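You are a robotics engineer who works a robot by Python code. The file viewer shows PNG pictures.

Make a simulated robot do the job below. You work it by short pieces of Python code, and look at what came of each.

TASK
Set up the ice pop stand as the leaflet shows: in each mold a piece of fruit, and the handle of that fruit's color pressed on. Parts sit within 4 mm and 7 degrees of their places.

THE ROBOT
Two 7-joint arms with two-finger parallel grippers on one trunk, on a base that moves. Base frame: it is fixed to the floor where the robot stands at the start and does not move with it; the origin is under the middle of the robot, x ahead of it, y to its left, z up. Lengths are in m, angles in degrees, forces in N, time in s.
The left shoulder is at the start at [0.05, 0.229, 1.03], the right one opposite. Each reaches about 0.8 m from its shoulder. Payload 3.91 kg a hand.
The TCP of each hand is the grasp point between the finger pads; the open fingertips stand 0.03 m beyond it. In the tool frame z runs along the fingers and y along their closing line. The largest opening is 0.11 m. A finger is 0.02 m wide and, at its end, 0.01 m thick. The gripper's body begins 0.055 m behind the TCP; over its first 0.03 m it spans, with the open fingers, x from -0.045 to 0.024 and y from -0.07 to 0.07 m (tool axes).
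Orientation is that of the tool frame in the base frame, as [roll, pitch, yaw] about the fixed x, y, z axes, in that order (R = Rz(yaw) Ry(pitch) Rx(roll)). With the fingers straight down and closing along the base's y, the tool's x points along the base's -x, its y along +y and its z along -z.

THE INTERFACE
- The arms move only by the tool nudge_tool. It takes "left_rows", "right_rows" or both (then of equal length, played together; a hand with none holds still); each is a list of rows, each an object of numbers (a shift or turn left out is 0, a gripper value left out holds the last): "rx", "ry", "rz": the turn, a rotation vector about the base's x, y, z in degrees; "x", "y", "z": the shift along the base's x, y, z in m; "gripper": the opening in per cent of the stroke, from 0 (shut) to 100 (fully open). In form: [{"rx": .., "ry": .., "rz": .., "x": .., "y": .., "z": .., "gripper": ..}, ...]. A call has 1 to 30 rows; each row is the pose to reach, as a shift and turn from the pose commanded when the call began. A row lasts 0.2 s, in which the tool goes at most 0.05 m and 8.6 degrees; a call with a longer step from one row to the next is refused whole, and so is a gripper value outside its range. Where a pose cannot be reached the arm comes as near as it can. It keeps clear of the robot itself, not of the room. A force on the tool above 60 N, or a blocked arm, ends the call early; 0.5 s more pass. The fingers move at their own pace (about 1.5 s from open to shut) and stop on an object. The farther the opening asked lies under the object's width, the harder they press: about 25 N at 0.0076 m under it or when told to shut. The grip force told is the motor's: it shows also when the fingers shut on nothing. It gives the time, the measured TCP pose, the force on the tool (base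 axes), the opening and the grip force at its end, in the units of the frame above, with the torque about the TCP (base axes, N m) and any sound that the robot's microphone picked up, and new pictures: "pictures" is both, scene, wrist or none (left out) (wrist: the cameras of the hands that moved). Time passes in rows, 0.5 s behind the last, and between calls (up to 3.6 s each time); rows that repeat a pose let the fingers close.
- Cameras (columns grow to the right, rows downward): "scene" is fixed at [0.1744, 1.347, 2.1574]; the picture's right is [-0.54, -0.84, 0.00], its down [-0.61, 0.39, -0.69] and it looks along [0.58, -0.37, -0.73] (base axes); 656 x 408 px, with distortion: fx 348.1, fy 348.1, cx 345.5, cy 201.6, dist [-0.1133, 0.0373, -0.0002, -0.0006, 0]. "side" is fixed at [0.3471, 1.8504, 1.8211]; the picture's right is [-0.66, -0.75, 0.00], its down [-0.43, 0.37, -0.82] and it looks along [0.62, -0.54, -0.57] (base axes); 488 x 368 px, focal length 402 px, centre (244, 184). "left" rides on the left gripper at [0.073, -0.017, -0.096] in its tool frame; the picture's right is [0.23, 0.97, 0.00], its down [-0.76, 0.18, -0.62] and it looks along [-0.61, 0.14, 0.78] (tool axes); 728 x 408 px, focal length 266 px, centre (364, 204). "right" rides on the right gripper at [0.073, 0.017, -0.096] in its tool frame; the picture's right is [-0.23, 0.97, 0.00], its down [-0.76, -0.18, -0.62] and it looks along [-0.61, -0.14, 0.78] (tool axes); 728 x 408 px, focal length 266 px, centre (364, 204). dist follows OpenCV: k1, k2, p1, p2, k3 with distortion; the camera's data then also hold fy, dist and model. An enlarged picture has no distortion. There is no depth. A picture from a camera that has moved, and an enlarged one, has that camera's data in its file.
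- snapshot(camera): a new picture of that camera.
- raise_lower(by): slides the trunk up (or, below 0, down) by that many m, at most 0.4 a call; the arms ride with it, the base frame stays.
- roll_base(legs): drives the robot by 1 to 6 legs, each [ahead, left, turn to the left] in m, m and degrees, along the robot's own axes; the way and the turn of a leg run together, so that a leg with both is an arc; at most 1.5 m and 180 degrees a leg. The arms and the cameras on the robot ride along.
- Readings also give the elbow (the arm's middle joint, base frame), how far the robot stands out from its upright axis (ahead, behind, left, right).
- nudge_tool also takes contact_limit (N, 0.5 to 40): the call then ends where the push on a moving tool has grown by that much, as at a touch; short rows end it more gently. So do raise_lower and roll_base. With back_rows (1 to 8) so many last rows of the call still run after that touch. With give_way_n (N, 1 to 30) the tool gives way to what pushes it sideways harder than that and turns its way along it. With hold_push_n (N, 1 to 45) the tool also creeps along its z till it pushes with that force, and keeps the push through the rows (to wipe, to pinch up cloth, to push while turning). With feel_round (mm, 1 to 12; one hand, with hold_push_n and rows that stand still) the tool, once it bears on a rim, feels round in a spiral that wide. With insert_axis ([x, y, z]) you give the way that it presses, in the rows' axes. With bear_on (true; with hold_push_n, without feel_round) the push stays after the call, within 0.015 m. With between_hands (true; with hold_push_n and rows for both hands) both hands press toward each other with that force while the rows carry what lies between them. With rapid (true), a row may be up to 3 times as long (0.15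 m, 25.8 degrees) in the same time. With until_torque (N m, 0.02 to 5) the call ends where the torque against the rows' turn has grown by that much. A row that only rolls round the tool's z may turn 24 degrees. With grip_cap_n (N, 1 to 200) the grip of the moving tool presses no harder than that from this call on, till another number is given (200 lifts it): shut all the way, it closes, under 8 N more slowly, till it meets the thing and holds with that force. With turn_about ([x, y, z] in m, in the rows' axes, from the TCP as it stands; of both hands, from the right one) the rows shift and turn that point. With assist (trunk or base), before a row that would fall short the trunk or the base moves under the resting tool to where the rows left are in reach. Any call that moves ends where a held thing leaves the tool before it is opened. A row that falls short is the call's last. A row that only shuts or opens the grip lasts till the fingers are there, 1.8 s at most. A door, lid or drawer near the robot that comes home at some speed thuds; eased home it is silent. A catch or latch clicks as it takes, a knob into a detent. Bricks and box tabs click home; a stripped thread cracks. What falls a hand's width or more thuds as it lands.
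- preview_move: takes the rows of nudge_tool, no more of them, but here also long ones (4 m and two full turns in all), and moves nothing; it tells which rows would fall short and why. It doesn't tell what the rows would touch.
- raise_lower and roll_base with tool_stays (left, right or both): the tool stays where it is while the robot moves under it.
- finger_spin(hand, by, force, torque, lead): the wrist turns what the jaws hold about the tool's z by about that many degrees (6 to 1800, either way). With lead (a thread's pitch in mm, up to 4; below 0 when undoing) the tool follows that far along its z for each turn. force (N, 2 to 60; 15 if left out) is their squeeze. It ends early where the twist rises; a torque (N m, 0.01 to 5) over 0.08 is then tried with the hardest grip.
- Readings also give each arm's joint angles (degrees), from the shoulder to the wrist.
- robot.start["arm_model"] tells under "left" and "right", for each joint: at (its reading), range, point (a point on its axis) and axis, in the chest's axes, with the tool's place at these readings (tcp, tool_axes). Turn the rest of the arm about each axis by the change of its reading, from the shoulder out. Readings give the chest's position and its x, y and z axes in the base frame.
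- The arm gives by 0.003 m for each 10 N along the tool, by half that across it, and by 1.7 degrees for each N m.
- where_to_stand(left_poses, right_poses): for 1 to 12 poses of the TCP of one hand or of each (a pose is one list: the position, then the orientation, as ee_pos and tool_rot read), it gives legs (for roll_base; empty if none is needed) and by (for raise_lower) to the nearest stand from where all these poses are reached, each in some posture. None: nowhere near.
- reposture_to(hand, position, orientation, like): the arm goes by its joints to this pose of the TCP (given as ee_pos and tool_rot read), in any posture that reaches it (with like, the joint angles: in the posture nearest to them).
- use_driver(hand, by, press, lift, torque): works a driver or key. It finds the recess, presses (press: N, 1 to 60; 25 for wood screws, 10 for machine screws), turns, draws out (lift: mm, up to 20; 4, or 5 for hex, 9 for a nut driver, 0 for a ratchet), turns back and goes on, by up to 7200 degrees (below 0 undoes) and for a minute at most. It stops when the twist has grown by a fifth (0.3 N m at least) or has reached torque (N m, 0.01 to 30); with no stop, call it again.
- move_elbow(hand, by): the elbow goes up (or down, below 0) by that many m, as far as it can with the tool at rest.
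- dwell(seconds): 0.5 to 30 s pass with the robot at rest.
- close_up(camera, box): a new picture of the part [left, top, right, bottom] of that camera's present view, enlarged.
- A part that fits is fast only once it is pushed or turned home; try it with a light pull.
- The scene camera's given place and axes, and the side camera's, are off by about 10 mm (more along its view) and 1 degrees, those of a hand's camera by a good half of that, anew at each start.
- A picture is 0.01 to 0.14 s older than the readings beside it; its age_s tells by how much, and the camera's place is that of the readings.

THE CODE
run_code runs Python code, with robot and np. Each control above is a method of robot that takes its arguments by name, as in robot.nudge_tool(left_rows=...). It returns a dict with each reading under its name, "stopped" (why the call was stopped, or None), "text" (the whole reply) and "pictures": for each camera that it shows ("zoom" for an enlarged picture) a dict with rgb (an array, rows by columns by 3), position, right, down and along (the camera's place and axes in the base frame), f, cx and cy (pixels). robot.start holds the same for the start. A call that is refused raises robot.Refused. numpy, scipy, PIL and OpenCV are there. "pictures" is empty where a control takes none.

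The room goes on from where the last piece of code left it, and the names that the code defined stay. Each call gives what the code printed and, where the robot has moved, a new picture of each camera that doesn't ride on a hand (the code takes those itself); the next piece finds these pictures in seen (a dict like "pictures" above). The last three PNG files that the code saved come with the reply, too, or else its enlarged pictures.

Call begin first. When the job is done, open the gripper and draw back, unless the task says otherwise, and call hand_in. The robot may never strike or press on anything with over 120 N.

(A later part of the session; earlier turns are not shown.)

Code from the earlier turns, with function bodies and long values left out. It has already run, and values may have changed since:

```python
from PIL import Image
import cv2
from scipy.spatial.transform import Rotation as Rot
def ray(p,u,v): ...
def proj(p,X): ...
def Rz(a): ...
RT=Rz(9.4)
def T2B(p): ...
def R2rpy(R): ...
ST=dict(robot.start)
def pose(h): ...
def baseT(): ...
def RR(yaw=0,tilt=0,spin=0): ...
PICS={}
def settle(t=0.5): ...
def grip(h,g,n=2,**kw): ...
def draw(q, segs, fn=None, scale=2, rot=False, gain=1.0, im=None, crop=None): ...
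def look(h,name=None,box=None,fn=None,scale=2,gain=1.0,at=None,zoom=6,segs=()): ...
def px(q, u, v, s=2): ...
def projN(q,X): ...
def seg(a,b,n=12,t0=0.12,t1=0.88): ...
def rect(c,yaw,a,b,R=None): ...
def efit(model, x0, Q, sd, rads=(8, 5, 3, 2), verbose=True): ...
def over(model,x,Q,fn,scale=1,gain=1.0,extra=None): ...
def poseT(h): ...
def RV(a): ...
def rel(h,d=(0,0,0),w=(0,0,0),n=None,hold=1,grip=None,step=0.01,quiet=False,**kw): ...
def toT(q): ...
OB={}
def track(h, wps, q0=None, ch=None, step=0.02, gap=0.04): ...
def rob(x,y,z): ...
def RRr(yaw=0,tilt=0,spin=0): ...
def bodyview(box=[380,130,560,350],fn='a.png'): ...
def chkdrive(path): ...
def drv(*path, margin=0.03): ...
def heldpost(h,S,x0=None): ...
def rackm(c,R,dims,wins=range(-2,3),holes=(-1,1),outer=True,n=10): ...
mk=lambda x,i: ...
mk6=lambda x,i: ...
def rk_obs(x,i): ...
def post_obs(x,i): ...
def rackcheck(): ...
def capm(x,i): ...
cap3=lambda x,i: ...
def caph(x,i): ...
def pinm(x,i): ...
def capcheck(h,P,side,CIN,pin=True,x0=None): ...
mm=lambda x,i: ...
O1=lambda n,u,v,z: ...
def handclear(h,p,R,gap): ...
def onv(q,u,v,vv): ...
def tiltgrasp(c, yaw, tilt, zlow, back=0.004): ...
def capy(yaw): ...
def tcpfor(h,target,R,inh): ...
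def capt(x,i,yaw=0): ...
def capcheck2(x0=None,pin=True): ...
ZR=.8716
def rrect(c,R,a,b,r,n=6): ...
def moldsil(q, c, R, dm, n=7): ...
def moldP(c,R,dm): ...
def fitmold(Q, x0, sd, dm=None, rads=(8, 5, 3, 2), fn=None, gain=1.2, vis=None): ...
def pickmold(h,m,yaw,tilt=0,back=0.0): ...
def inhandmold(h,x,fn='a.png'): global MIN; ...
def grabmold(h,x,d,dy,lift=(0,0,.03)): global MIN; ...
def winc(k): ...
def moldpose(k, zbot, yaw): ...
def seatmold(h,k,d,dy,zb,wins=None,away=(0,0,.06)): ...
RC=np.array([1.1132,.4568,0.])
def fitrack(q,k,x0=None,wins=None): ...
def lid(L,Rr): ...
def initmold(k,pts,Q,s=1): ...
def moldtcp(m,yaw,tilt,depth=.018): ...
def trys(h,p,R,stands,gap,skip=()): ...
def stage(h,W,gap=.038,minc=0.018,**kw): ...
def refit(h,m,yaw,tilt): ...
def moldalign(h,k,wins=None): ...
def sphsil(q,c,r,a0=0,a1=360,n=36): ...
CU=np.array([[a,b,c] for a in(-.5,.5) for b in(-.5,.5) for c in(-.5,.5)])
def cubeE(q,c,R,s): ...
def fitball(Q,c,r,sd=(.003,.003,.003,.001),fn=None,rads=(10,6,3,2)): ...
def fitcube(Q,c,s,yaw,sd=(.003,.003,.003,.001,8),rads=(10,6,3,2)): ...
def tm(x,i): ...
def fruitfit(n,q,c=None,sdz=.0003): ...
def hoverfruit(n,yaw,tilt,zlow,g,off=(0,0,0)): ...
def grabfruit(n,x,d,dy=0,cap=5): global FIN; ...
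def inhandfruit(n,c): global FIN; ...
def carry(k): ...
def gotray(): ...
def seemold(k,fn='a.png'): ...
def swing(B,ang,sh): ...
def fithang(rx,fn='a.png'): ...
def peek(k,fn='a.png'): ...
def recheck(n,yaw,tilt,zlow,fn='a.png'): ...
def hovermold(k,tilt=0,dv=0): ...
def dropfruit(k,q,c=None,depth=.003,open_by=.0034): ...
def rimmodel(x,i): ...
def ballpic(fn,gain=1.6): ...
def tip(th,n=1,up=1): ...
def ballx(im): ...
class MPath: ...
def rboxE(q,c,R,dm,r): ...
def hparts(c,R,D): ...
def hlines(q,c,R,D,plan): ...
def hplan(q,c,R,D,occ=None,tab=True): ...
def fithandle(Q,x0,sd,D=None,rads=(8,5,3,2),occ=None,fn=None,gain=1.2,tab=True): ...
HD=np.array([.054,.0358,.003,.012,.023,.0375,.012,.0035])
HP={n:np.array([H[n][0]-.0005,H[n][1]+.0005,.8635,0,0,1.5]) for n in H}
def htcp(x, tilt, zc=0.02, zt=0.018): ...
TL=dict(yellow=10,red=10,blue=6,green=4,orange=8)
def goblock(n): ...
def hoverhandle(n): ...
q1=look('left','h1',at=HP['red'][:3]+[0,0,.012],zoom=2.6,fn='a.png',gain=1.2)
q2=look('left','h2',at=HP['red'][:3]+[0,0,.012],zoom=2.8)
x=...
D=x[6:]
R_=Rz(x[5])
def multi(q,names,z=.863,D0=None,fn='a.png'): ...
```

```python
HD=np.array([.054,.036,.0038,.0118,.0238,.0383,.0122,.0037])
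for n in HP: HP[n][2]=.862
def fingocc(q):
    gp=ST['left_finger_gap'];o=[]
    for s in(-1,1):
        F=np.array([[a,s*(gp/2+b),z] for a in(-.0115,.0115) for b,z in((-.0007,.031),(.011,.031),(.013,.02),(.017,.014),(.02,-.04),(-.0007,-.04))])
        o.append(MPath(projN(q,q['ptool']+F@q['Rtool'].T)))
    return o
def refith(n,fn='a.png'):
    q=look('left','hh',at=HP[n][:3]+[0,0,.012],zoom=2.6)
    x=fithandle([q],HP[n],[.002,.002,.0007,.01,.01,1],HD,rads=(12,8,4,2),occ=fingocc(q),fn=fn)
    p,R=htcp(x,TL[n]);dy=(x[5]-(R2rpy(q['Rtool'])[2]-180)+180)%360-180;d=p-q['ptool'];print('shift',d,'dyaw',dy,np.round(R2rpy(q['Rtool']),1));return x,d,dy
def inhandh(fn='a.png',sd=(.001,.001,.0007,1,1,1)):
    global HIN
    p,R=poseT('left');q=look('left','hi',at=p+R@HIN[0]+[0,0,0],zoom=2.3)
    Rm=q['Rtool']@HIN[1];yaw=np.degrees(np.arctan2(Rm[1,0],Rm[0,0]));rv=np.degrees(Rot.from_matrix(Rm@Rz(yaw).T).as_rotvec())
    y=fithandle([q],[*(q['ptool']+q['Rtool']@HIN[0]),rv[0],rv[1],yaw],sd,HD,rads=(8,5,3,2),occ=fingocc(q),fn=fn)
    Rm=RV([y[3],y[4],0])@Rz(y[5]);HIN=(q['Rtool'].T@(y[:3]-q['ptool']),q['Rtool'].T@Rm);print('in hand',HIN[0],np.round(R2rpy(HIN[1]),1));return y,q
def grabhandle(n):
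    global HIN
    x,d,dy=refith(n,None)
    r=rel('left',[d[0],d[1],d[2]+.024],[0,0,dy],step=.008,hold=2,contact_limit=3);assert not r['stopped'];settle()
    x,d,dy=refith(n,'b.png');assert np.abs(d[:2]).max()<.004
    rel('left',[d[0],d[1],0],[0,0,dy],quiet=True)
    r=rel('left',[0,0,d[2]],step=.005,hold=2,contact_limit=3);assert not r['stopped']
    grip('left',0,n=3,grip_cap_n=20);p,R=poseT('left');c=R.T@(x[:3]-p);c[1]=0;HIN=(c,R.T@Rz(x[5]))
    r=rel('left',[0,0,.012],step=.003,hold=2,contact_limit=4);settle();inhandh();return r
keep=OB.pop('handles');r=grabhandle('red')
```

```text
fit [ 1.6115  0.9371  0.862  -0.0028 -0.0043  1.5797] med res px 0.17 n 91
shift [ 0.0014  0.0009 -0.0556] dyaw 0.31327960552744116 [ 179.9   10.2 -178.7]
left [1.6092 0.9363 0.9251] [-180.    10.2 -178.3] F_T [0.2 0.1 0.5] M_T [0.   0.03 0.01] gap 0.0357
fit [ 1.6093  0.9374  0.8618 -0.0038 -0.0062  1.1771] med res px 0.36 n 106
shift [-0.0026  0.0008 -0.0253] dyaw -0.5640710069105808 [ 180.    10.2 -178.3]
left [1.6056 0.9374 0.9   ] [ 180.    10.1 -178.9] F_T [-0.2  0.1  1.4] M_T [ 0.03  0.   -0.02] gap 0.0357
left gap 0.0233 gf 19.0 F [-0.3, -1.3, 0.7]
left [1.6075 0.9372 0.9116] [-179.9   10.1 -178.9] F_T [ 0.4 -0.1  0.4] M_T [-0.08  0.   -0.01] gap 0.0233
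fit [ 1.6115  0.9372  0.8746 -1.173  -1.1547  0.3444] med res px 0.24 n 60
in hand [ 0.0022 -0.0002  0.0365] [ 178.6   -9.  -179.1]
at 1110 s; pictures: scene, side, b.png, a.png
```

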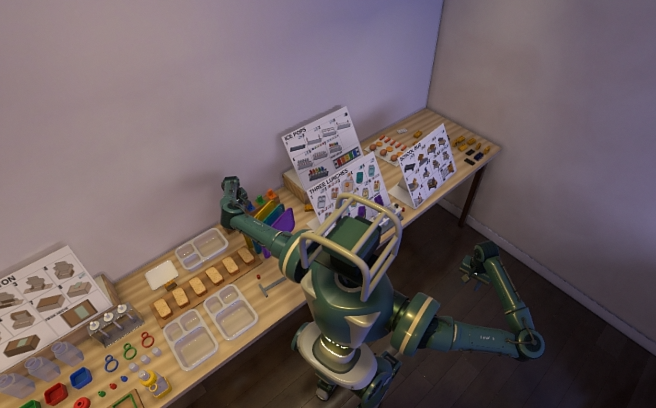

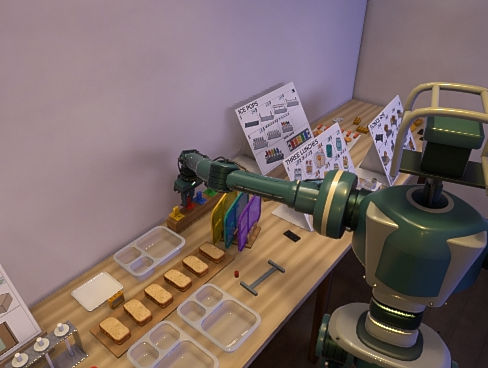

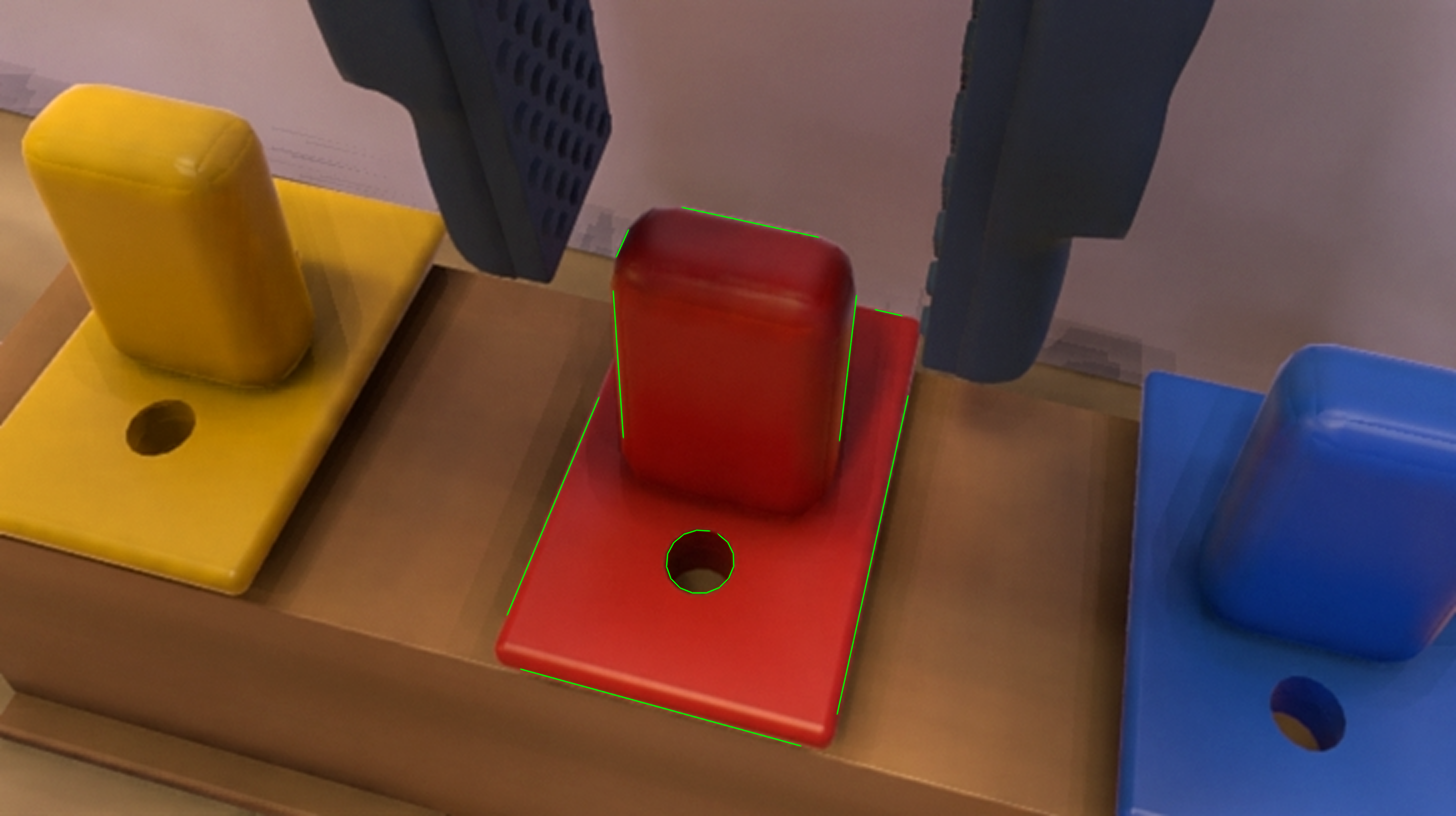

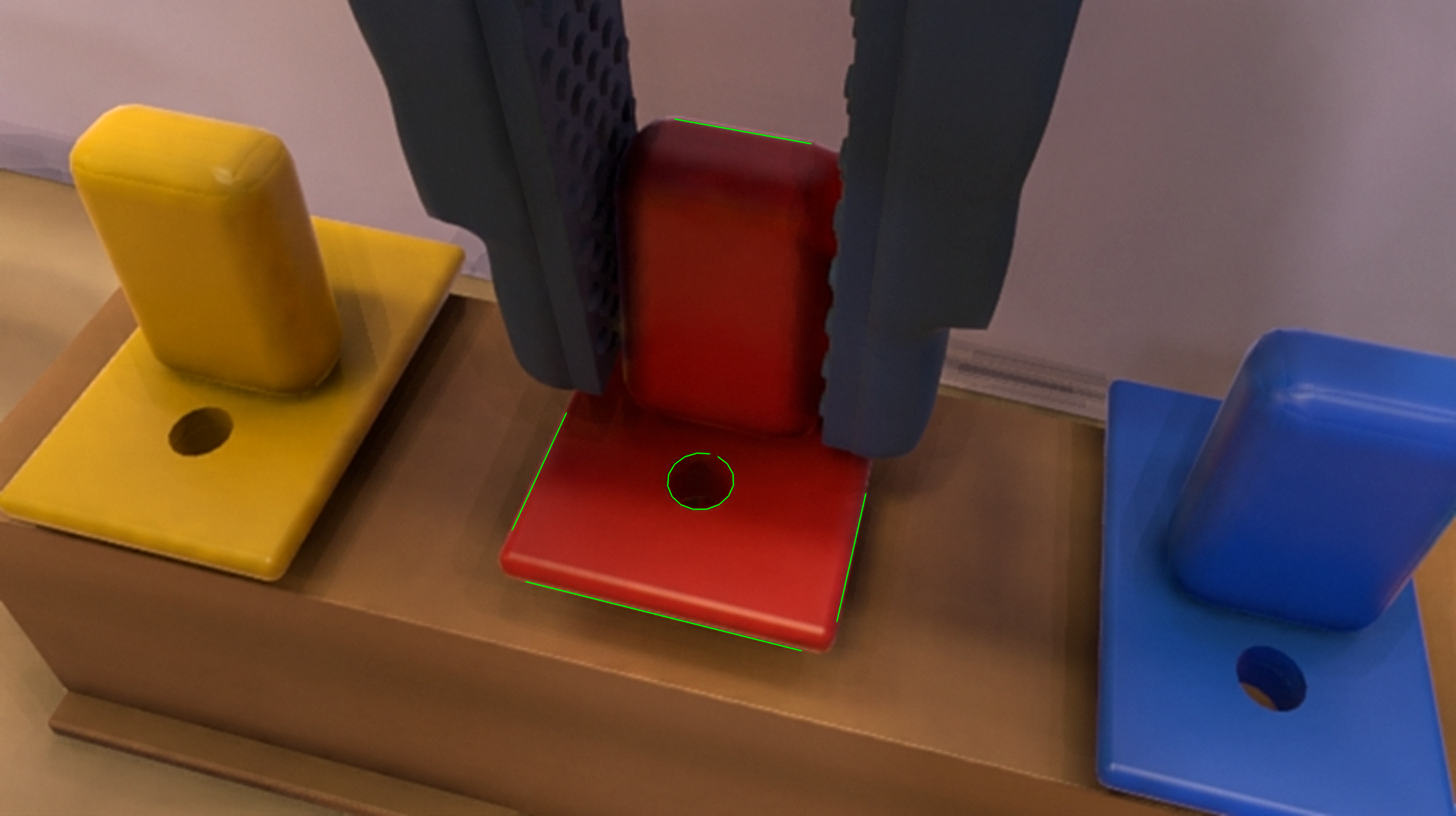

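```python
r=rel('left',[-.001,0,.03],step=.004,hold=1,contact_limit=4);assert not r['stopped']
r=rel('left',[0,0,.045],step=.005,hold=1,contact_limit=4);settle()
y,q=inhandh(sd=(.001,.001,.0007,.3,1,.3))
r=robot.snapshot(camera='side');s=r['pictures']['side'];u,v=proj(s,T2B(y[:3]-[0,0,.01]));print(u,v)
r=robot.close_up(camera='side',box=[int(u-40),int(v-30),int(u+40),int(v+30)]);PICS['hs']=dict(r['pictures']['zoom']);Image.fromarray(cv2.resize(PICS['hs']['rgb'],None,fx=2,fy=2,interpolation=cv2.INTER_CUBIC)).save('b.png')
```

```text
left [1.6063 0.9365 0.9418] [ 180.    10.  -178.9] F_T [-0.6 -0.8 -0.6] M_T [0.04 0.01 0.02] gap 0.0233
left [1.6059 0.9377 0.9853] [ 180.    10.1 -178.9] F_T [ 0.6 -0.6  0.7] M_T [ 0.01 -0.    0.  ] gap 0.0233
fit [ 1.6101  0.9378  0.948  -0.4904 -0.3024  0.8533] med res px 0.25 n 60
in hand [0.0018 0.0001 0.0374] [ 179.3   -9.8 -179.7]
186.9742847972627 189.03009915335434
at 1114 s; pictures: scene, side, a.png, b.png
```

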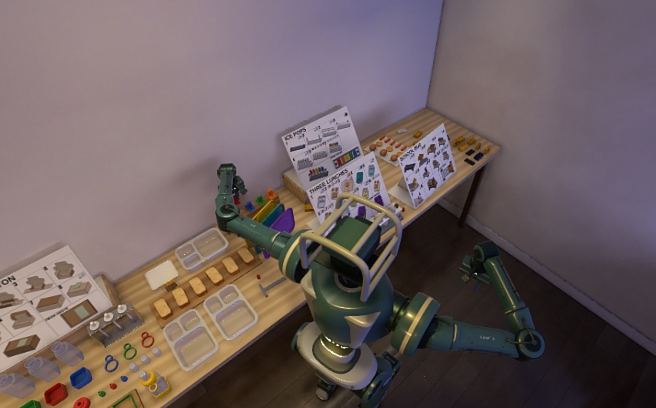

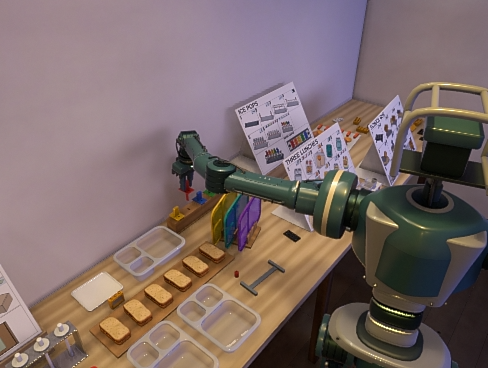

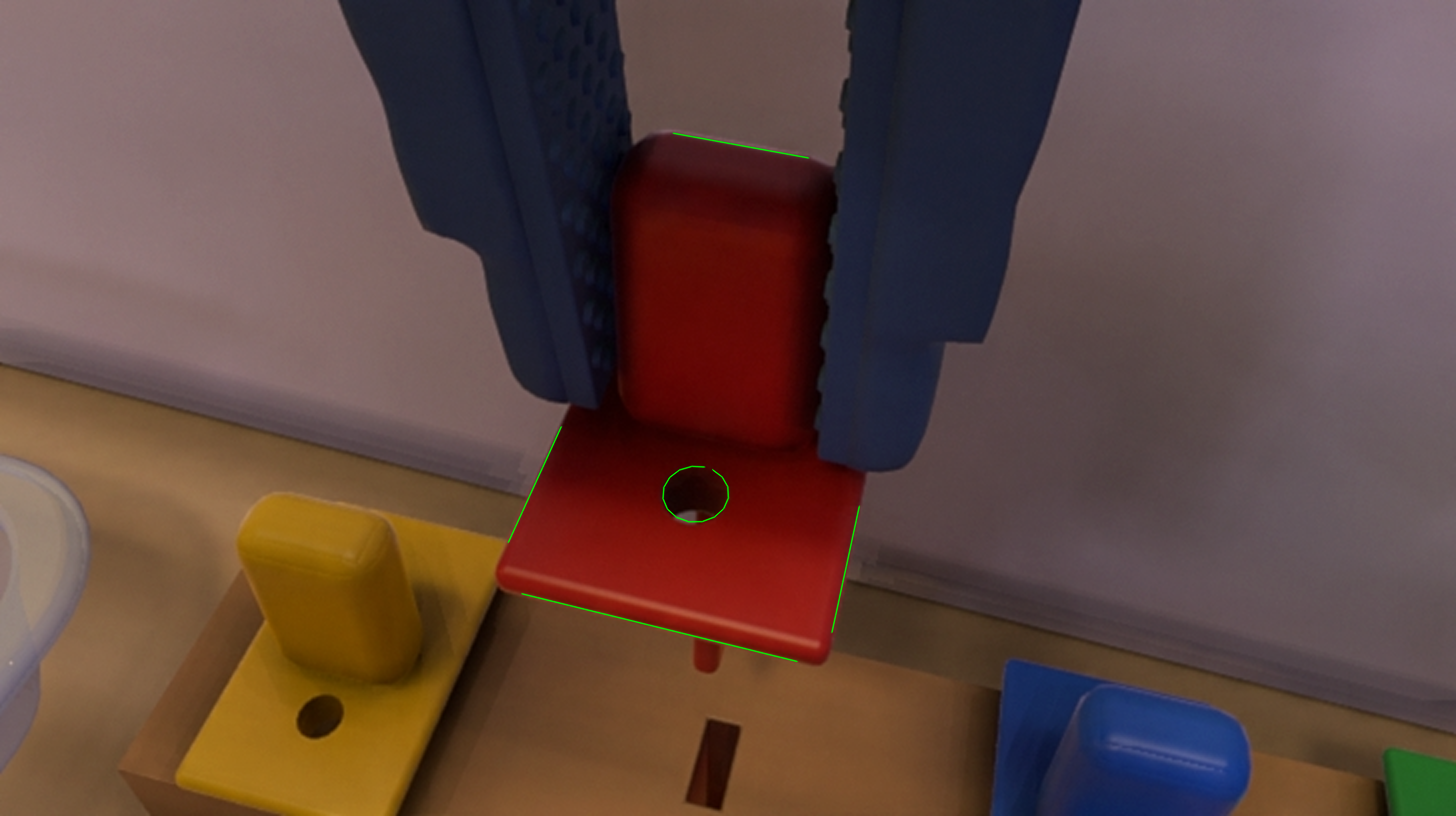

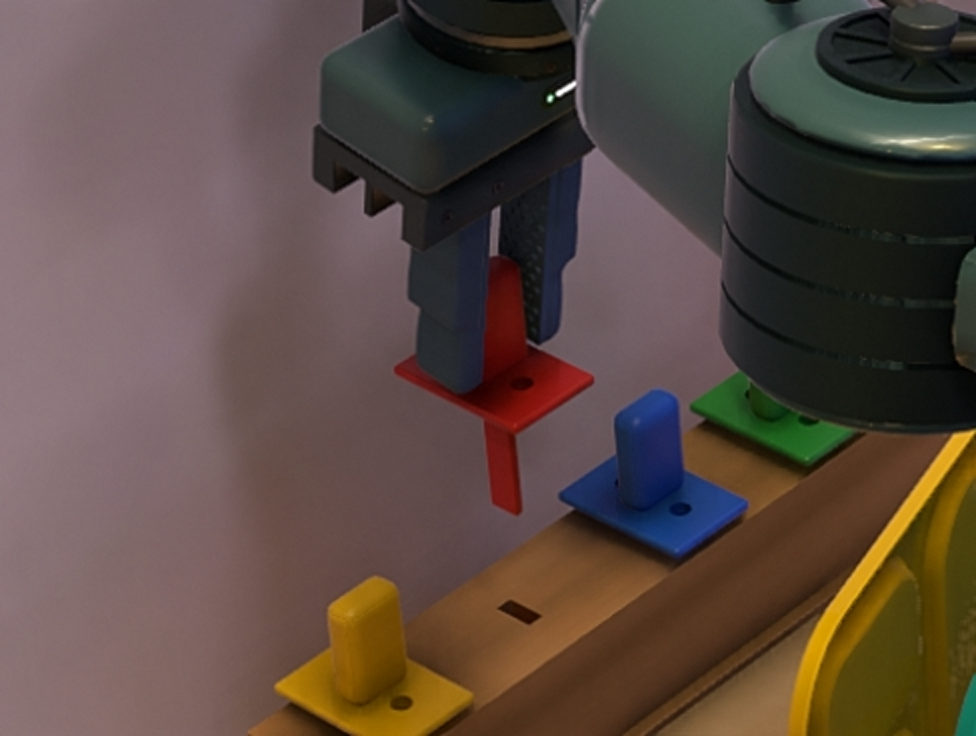

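```python
for a in ((706,672),(694,655),(720,652)):
    o,dd=ray(*px(q,*a));X=o+dd*((y[0]-.006-o[0])/dd[0]);print(X-y[:3])
R=pose('left')[1];p,_=poseT('left')
stage('left',[((1.59,p[1],1.105),R),((1.45,p[1],1.105),R)],gap=.024)
OB['handles']=keep
drv((0.466,baseT()[0][1],-77),(0.466,winc(2)[1]+.15,-77))
def hpose(k,z,c=None,yaw=0):
    Rt=Rz(yaw)@HIN[1].T;c=winc(k)[:2]+[.0004,.0003] if c is None else c
    return np.r_[c,z]-Rt@HIN[0],RT@Rt
p,R=hpose(2,.975);print(p,R2rpy(RT.T@R));track('left',[(p+[0,0,.04],R),(p,R)],gap=.024)
```

```text
[-0.006  -0.0002 -0.0536]
[-0.006   0.0016 -0.0495]
[-0.006  -0.0022 -0.0466]
left clear [(0.065, 'wallB', 'hand'), (0.165, 'lids', 'finger'), (0.24, 'lbox', 'finger'), (0.254, 'ice', 'hand')]
   q [76.6, 101.2, -57.0, 56.7, 75.3, -99.5, 31.6] z 1.1818
left clear [(0.105, 'lids', 'finger'), (0.205, 'wallB', 'hand'), (0.211, 'lunch', 'hand'), (0.242, 'sand', 'finger')]
   q [83.3, 121.6, -67.1, 100.8, 88.0, -100.9, 56.9] z 1.1818
drive worst (0.105, 'lids', 'finger', 'left')
baseT (array([0.4666, 0.96  ]), -76.80000000000001) stands [0.428, 0.295, 0.685, 0.576] chest z 1.1821
baseT (array([0.465 , 0.7006]), -77.10000000000001) stands [0.429, 0.295, 0.685, 0.576] chest z 1.1811
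[1.109  0.5486 1.0122] [np.float64(179.38269080568142), np.float64(9.816625739990448), np.float64(-179.78877819857234)]
 track left err 0.0 worst (0.077, 'stand', 'finger') end q [ 78. 106. -78. 103.  84. -88.  75.] elbow [0.9787 0.8306 1.1991] end [(0.077, 'stand', 'finger'), (0.144, 'lunch', 'finger'), (0.262, 'bus', 'hand')]
at 1124 s; pictures: scene, side
```

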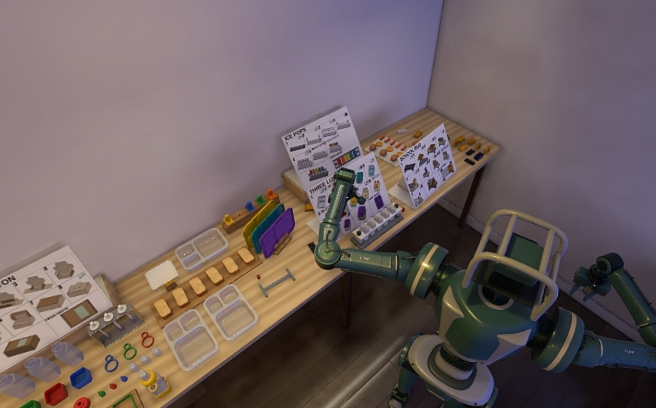

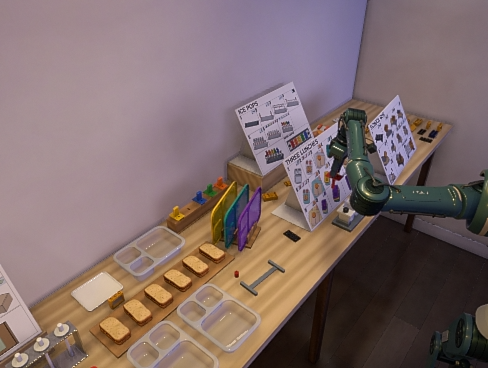

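```python
stage('left',[(p+[0,0,.04],R),(p,R)],gap=.024,hold=2);settle()
def rimsegs(k,c=None): 
    c=winc(k)[:2]+[.0002,.0003] if c is None else c
    o=rrect([*c,.9002],np.eye(3),.046,.028,.005);return (np.vstack([o,o[:1]]),(0,255,0))
q=look('left','hm',at=winc(2)+[-.005,0,.035],zoom=2.2,fn='a.png',gain=1.1);draw(q,[rimsegs(2),rimsegs(1)],'b.png',2,True,1.1);
```

```text
left clear [(0.116, 'stand', 'finger'), (0.164, 'lunch', 'finger'), (0.267, 'bus', 'hand'), (0.322, 'lids', 'hand')]
   q [78.0, 105.0, -70.7, 102.5, 85.1, -94.9, 74.1] z 1.1811
left clear [(0.077, 'stand', 'finger'), (0.144, 'lunch', 'finger'), (0.262, 'bus', 'hand'), (0.305, 'lids', 'hand')]
   q [75.3, 105.9, -75.8, 103.4, 84.3, -87.2, 75.5] z 1.1811
at 1127 s; pictures: scene, side, a.png, b.png
```

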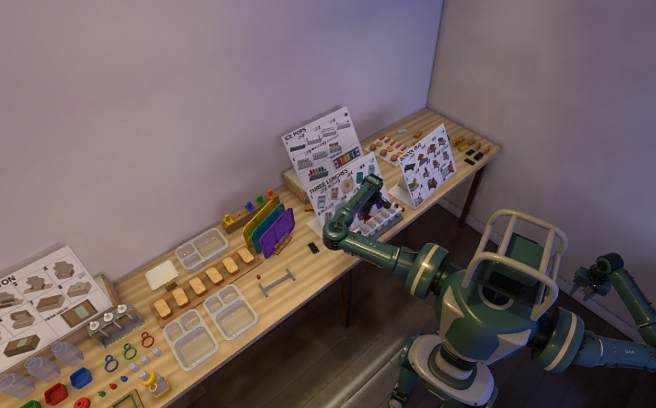

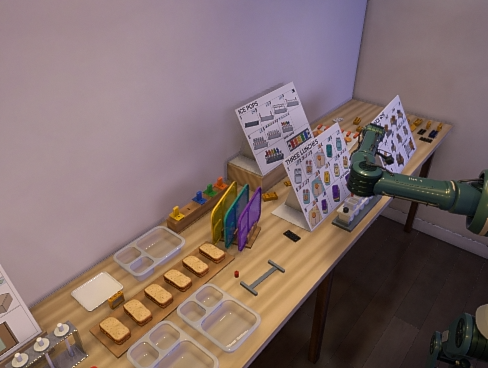

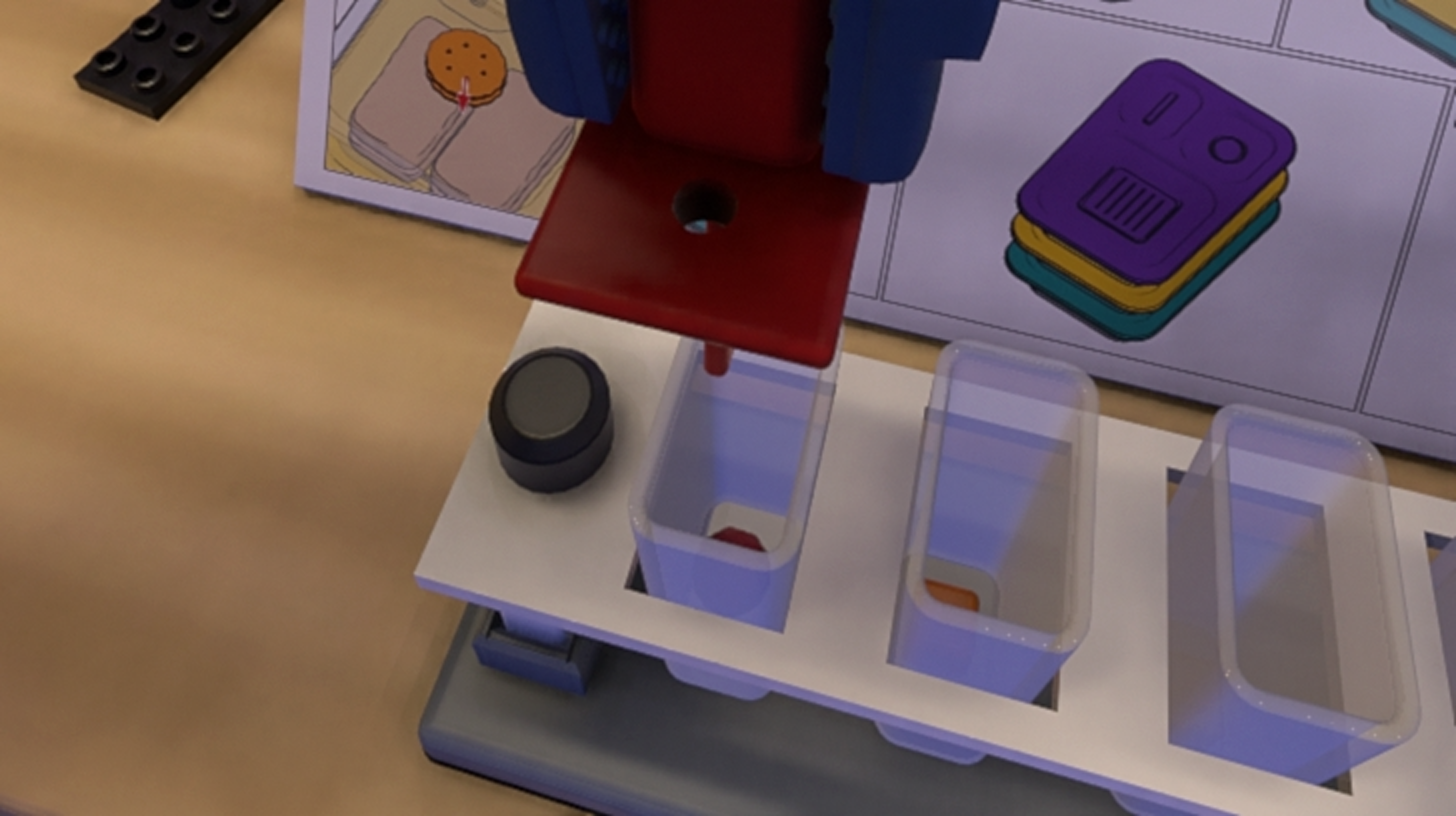

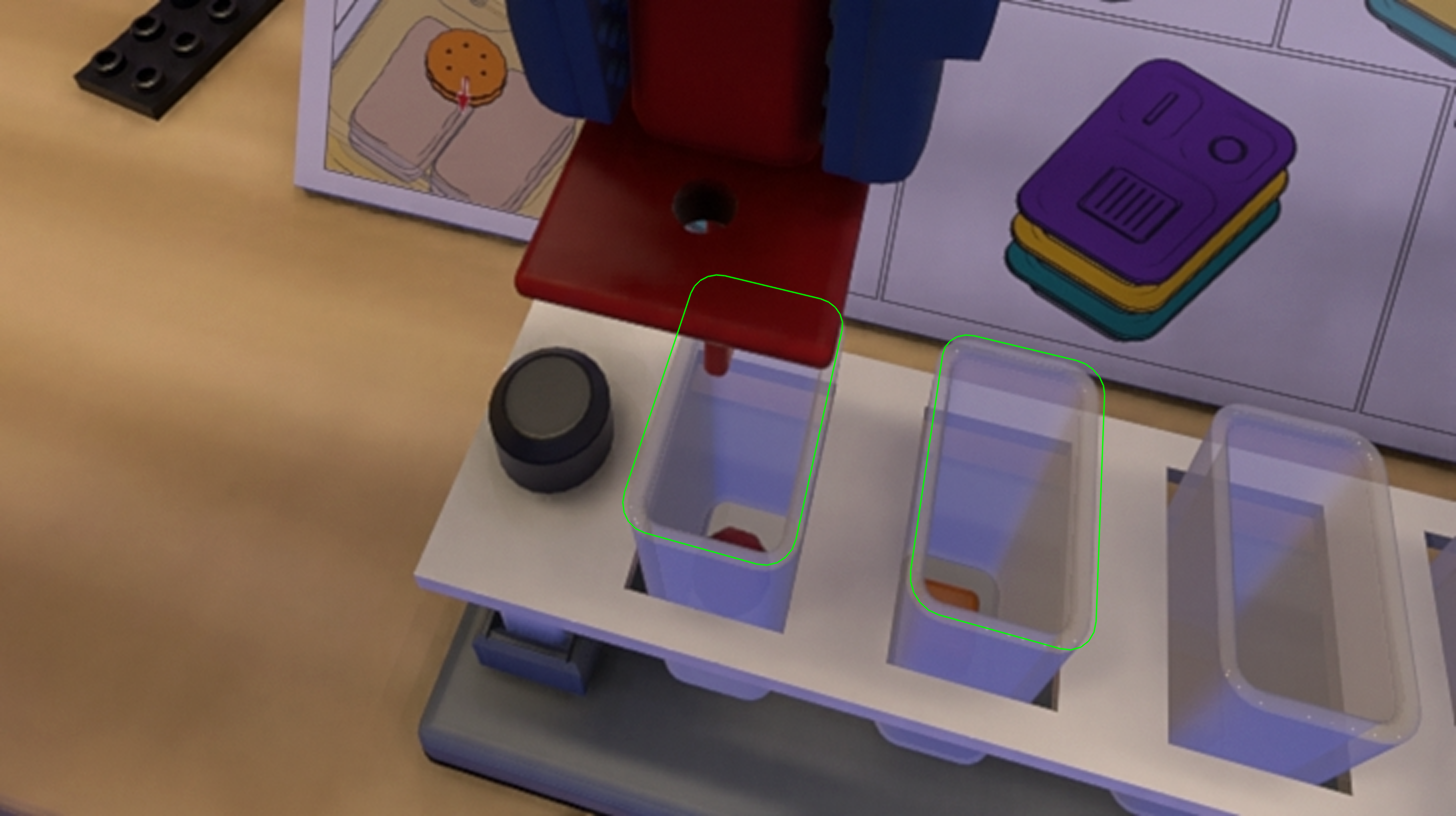

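```python
def rrpts(c,yaw,a,b,r,step=.0012):
    P=rrect(c,Rz(yaw),a,b,r,7);P=np.vstack([P,P[:1]]);L=np.r_[0,np.cumsum(np.linalg.norm(np.diff(P,axis=0),axis=1))]
    t=np.linspace(0,L[-1],110,endpoint=False);return np.c_[[np.interp(t,L,P[:,j]) for j in range(3)]].T
def runs(P,ok):
    o=[];i=0
    while i<len(P):
        if ok[i]:
            j=i
            while j<len(P) and ok[j]: j+=1
            if j-i>=3: o.append(np.arange(i,j))
            i=j
        else: i+=1
    return o
def hocc(q,extra=()):
    c=q['ptool']+q['Rtool']@HIN[0];Rm=q['Rtool']@HIN[1]
    o=[MPath(projN(q,c+(CU*[.056,.038,.006]-[0,0,.002])@Rm.T)),MPath(projN(q,c+(CU*[.014,.006,.056]-[0,0,.028])@Rm.T))]+fingocc(q)
    for j in extra: o.append(MPath(projN(q,np.r_[winc(j)[:2],.902]+CU*[.057,.039,.006])))
    return o
def fitrim(q,k,x0,occ,rads=(6,4,2.5,2),sd=(.001,.001,.5)):
    def P(x): return rrpts([x[0],x[1],.9000],x[2],.0459,.028,.0055),rrpts([x[0],x[1],.9002],x[2],.0413,.0234,.0035)
    I=[]
    for pts in P(x0):
        u=projN(q,pts);ok=np.ones(len(u),bool)
        for h in occ: ok&=~h.contains_points(u)
        I.append(runs(pts,ok))
    mm=lambda x,i:[pts[r] for pts,rs in zip(P(x),I) for r in rs]
    x=efit(mm,x0,[q],sd,rads);return x,mm(x,0)
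def fitrack2(q,k,occ):
    def rm(x,i):
        c=np.array([x[0],x[1],ZR]);R=Rz(x[2]);W=lambda a,b:c+R@np.array([a,b,0]);v=k*.046
        o=[seg(W(-.0295,max(v-.06,-.138)),W(-.0295,min(v+.06,.138)),30,0,1)]
        for j in range(max(k-1,-2),min(k+1,2)+1):
            o.append(seg(W(-.02245,j*.046-.014),W(-.02245,j*.046+.014),10,.1,.9))
            for s in(-1,1): o.append(seg(W(-.0218,j*.046+s*.014),W(-.016,j*.046+s*.014),5,0,1))
        if abs(k)==2: o.append(seg(W(-.0295,np.sign(k)*.1423),W(-.005,np.sign(k)*.1423),12,.05,.95))
        return o
    S=rm(RC,0);keep=[not any(h.contains_points(projN(q,s)).any() for h in occ) for s in S]
    mm=lambda x,i:[s for s,kk in zip(rm(x,i),keep) if kk]
    x=efit(mm,RC,[q],[.002,.002,.2],rads=(8,5,3,2));return np.r_[x[:2]+Rz(x[2])[:2,:2]@[0,k*.046],x[2]],mm(x,0)
DONE=[]
def halign(k,off=None,fn='a.png',zoom=2.8,dz=.022):
    q=look('left','ha',at=winc(k)+[-.012,0,dz],zoom=zoom);occ=hocc(q,DONE)
    w,s1=fitrack2(q,k,occ);x,s2=fitrim(q,k,w+(0 if off is None else off),occ)
    c=q['ptool']+q['Rtool']@HIN[0];Rm=q['Rtool']@HIN[1];yaw=np.degrees(np.arctan2(Rm[1,0],Rm[0,0]))
    pl=rect(c-Rm[:,2]*.0019,0,.054,.036,Rm)
    draw(q,[(s,(0,255,0)) for s in s2]+[(s,(255,0,255)) for s in s1]+[(np.vstack([pl,pl[:1]]),(255,255,0))],fn,2,True,1.1)
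    print('rim-window mm',(x-w)*[1000,1000,1],'need mm',(x[:2]-c[:2])*1000,'dyaw',x[2]-yaw,'plate z',c[2],'axis',np.degrees(Rm[:2,2]))
    return x-w,w,c,yaw
off,w,c,yaw=halign(2,fn='b.png')
d=(w+off)[:2]-c[:2];assert np.abs(d).max()<.004
rel('left',[*d,0],quiet=True);r=rel('left',[0,0,.925-c[2]],step=.005,hold=2,contact_limit=2.5);settle()
off2,w,c,yaw=halign(2,off)
```

```text
fit [1.1133 0.4568 0.0633] med res px 0.26 n 82
fit [1.1126 0.5482 0.2062] med res px 0.55 n 122
rim-window mm [-0.5053 -0.6361  0.1429] need mm [-0.6685 -2.7853] dyaw -0.08688025523910858 plate z 0.9758750238434477 axis [ 0.0676 -0.0756]
left [1.1094 0.5463 0.9623] [ 179.4    9.7 -179.5] F_T [ 0.7 -0.7  0.6] M_T [ 0.04 -0.03  0.03] gap 0.0233
fit [1.1129 0.4565 0.0496] med res px 0.45 n 70
fit [1.1122 0.5478 0.1711] med res px 0.46 n 48
rim-window mm [-0.6179 -0.6667  0.1215] need mm [-1.0807  1.2915] dyaw -0.07161167643396363 plate z 0.9250661578144088 axis [ 0.1235 -0.0193]
at 1131 s; pictures: scene, side, b.png, a.png
```

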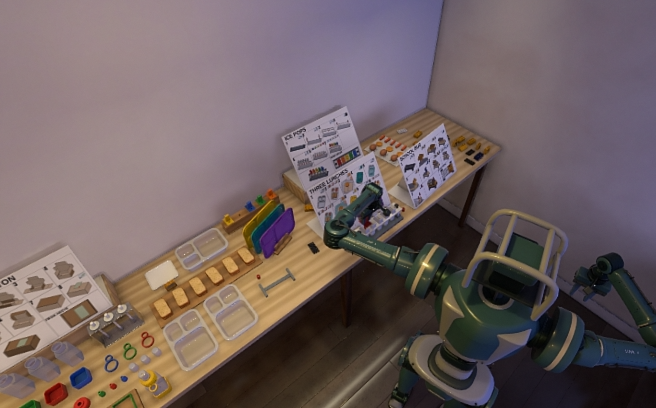

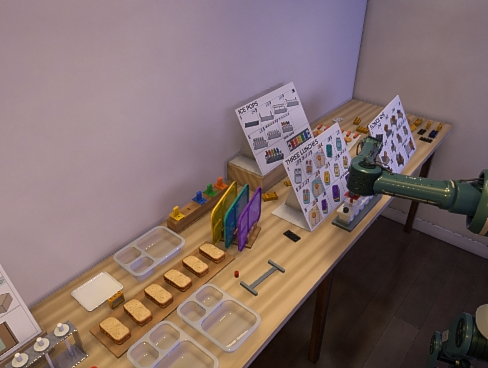

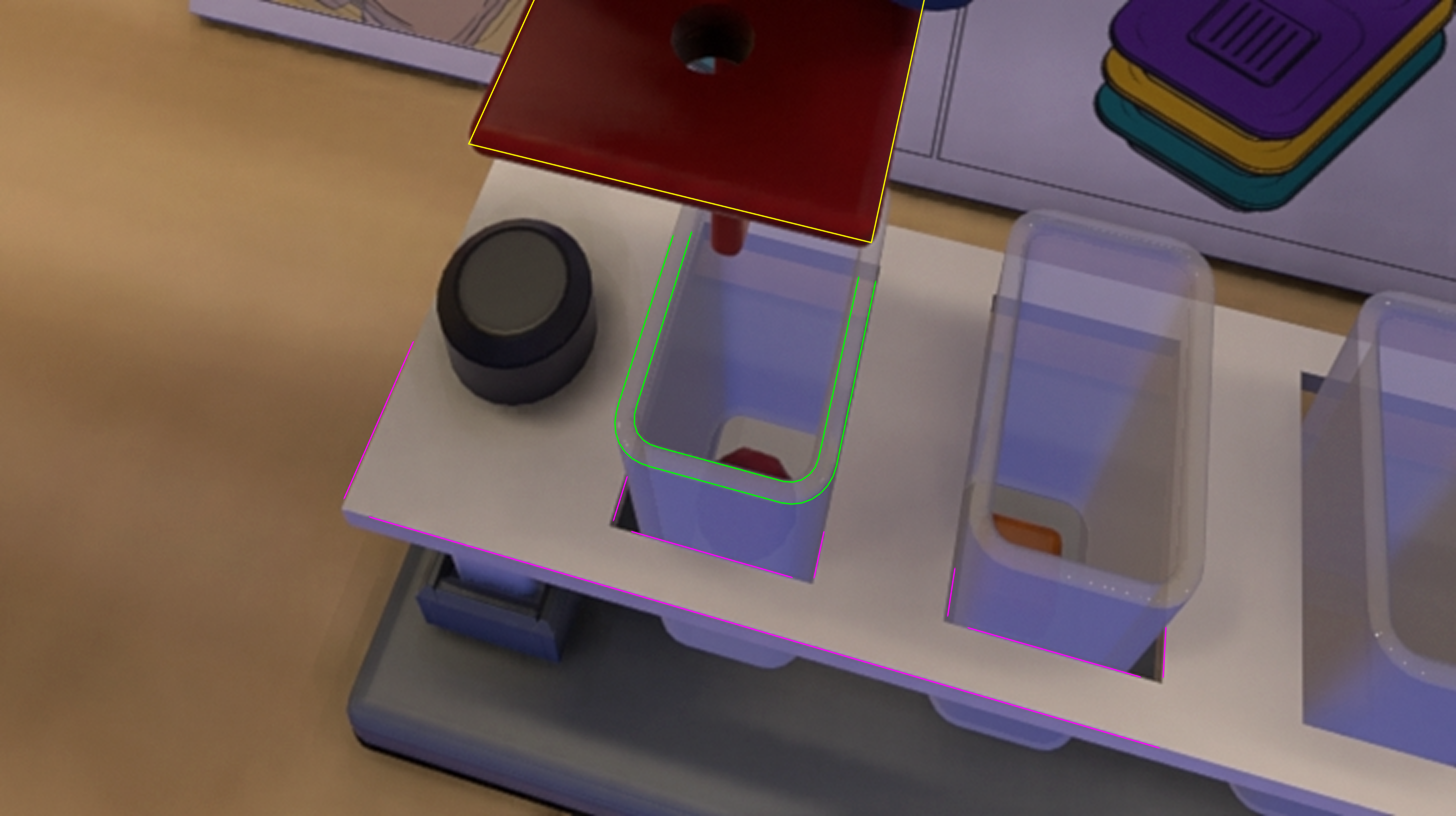

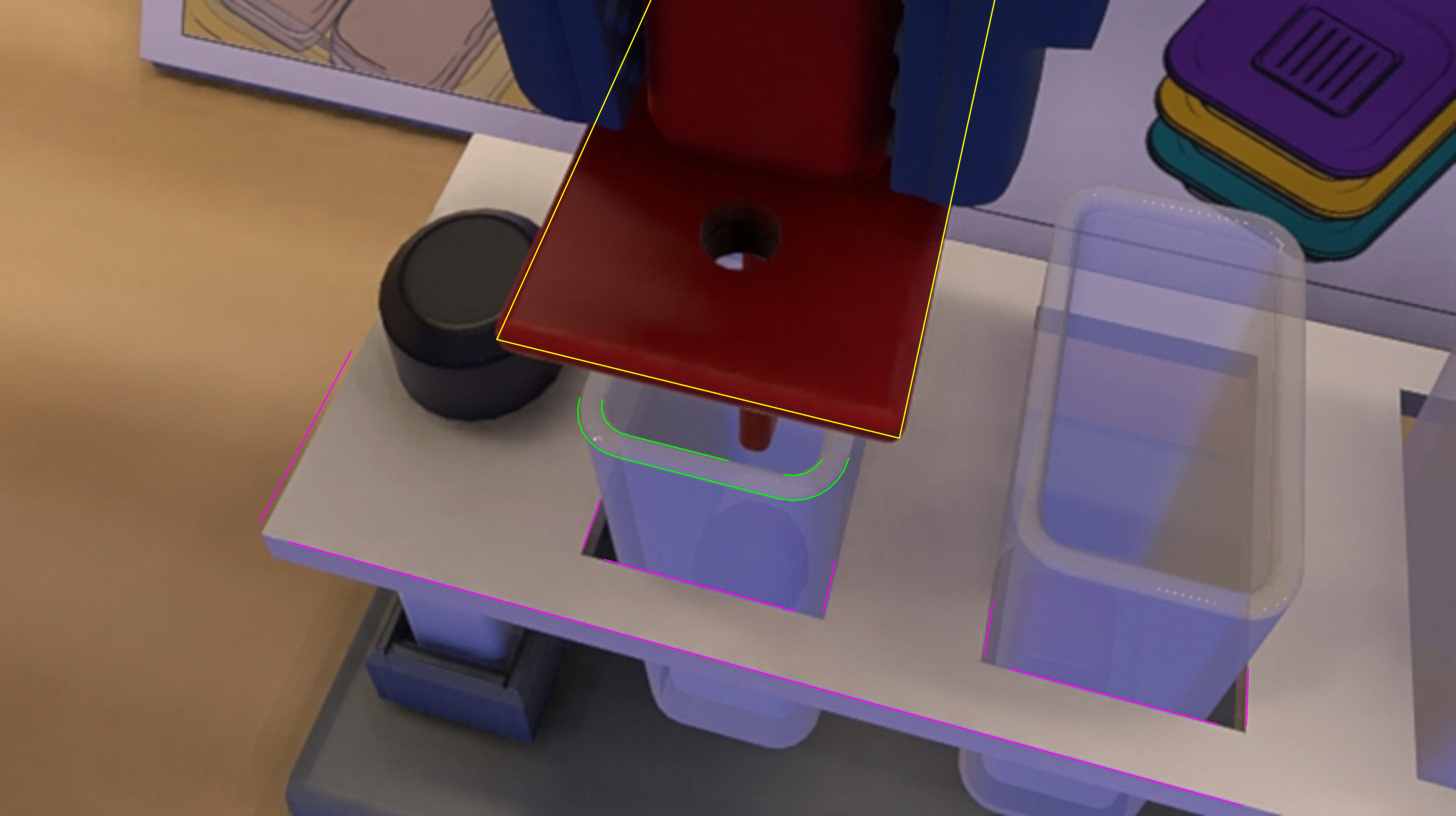

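```python
def fitrack2(q,k,occ):
    def rm(x,i):
        c=np.array([x[0],x[1],ZR+x[3]]);R=Rz(x[2]);W=lambda a,b:c+R@np.array([a,b,0]);v=k*.046
        o=[seg(W(-.0295,max(v-.06,-.138)),W(-.0295,min(v+.06,.138)),30,0,1)]
        for j in range(max(k-1,-2),min(k+1,2)+1):
            o.append(seg(W(-.02245,j*.046-.014),W(-.02245,j*.046+.014),10,.1,.9))
            for s in(-1,1): o.append(seg(W(-.0218,j*.046+s*.014),W(-.016,j*.046+s*.014),5,0,1))
        if abs(k)==2: o.append(seg(W(-.0295,np.sign(k)*.1420),W(-.005,np.sign(k)*.1420),12,.05,.95))
        return o
    x0=np.r_[RC,0];S=rm(x0,0);keep=[not any(h.contains_points(projN(q,s)).any() for h in occ) for s in S]
    mm=lambda x,i:[s for s,kk in zip(rm(x,i),keep) if kk]
    x=efit(mm,x0,[q],[.002,.002,.2,.0004],rads=(8,5,3,2));return np.r_[x[:2]+Rz(x[2])[:2,:2]@[0,k*.046],x[2]],x[3],mm(x,0)
def halign(k,off=None,fn='a.png',zoom=2.8,dz=.022):
    q=look('left','ha',at=winc(k)+[-.012,0,dz],zoom=zoom);occ=hocc(q,DONE)
    w,ez,s1=fitrack2(q,k,occ)
    q['position']=q['position']-[0,0,ez];q['ptool']=q['ptool']-[0,0,ez];s1=[s-[0,0,ez] for s in s1]
    x,s2=fitrim(q,k,w+(0 if off is None else off),occ)
    c=q['ptool']+q['Rtool']@HIN[0];Rm=q['Rtool']@HIN[1];yaw=np.degrees(np.arctan2(Rm[1,0],Rm[0,0]))
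    pl=rect(c-Rm[:,2]*.0019,0,.054,.036,Rm)
    draw(q,[(s,(0,255,0)) for s in s2]+[(s,(255,0,255)) for s in s1]+[(np.vstack([pl,pl[:1]]),(255,255,0))],fn,2,True,1.1)
    print('rim-window mm',(x-w)*[1000,1000,1],'need mm',(x[:2]-c[:2])*1000,'dyaw %.2f'%(x[2]-yaw),'plate z %.4f'%c[2],'axis',np.degrees(Rm[:2,2]))
    return x-w,w,c,yaw
off2,w,c,yaw=halign(2,off,fn='b.png')
d=(w+(off+off2)/2)[:2]-c[:2]
rel('left',[*d,0],quiet=True);r=rel('left',[0,0,.916-c[2]],step=.002,hold=2,contact_limit=2);settle()
off3,w,c,yaw=halign(2,off)
```

```text
fit [ 1.1133  0.4564  0.0505 -0.001 ] med res px 0.26 n 82
fit [1.1127 0.5479 0.1584] med res px 0.38 n 52
rim-window mm [-0.5264 -0.4941  0.1079] need mm [-0.642   1.3723] dyaw -0.08 plate z 0.9260 axis [ 0.1235 -0.0193]
left [1.1098 0.5477 0.9521] [ 179.3    9.7 -179.5] F_T [ 0.4 -0.1  0. ] M_T [ 0.01 -0.03 -0.02] gap 0.0233
fit [ 1.114   0.4568  0.1177 -0.0007] med res px 0.26 n 81
fit [1.1132 0.5479 0.4639] med res px 0.21 n 13
rim-window mm [-0.6057 -0.8457  0.3463] need mm [-0.4555 -0.7175] dyaw 0.12 plate z 0.9154 axis [ 0.0645 -0.0863]
at 1134 s; pictures: scene, side, b.png, a.png
```

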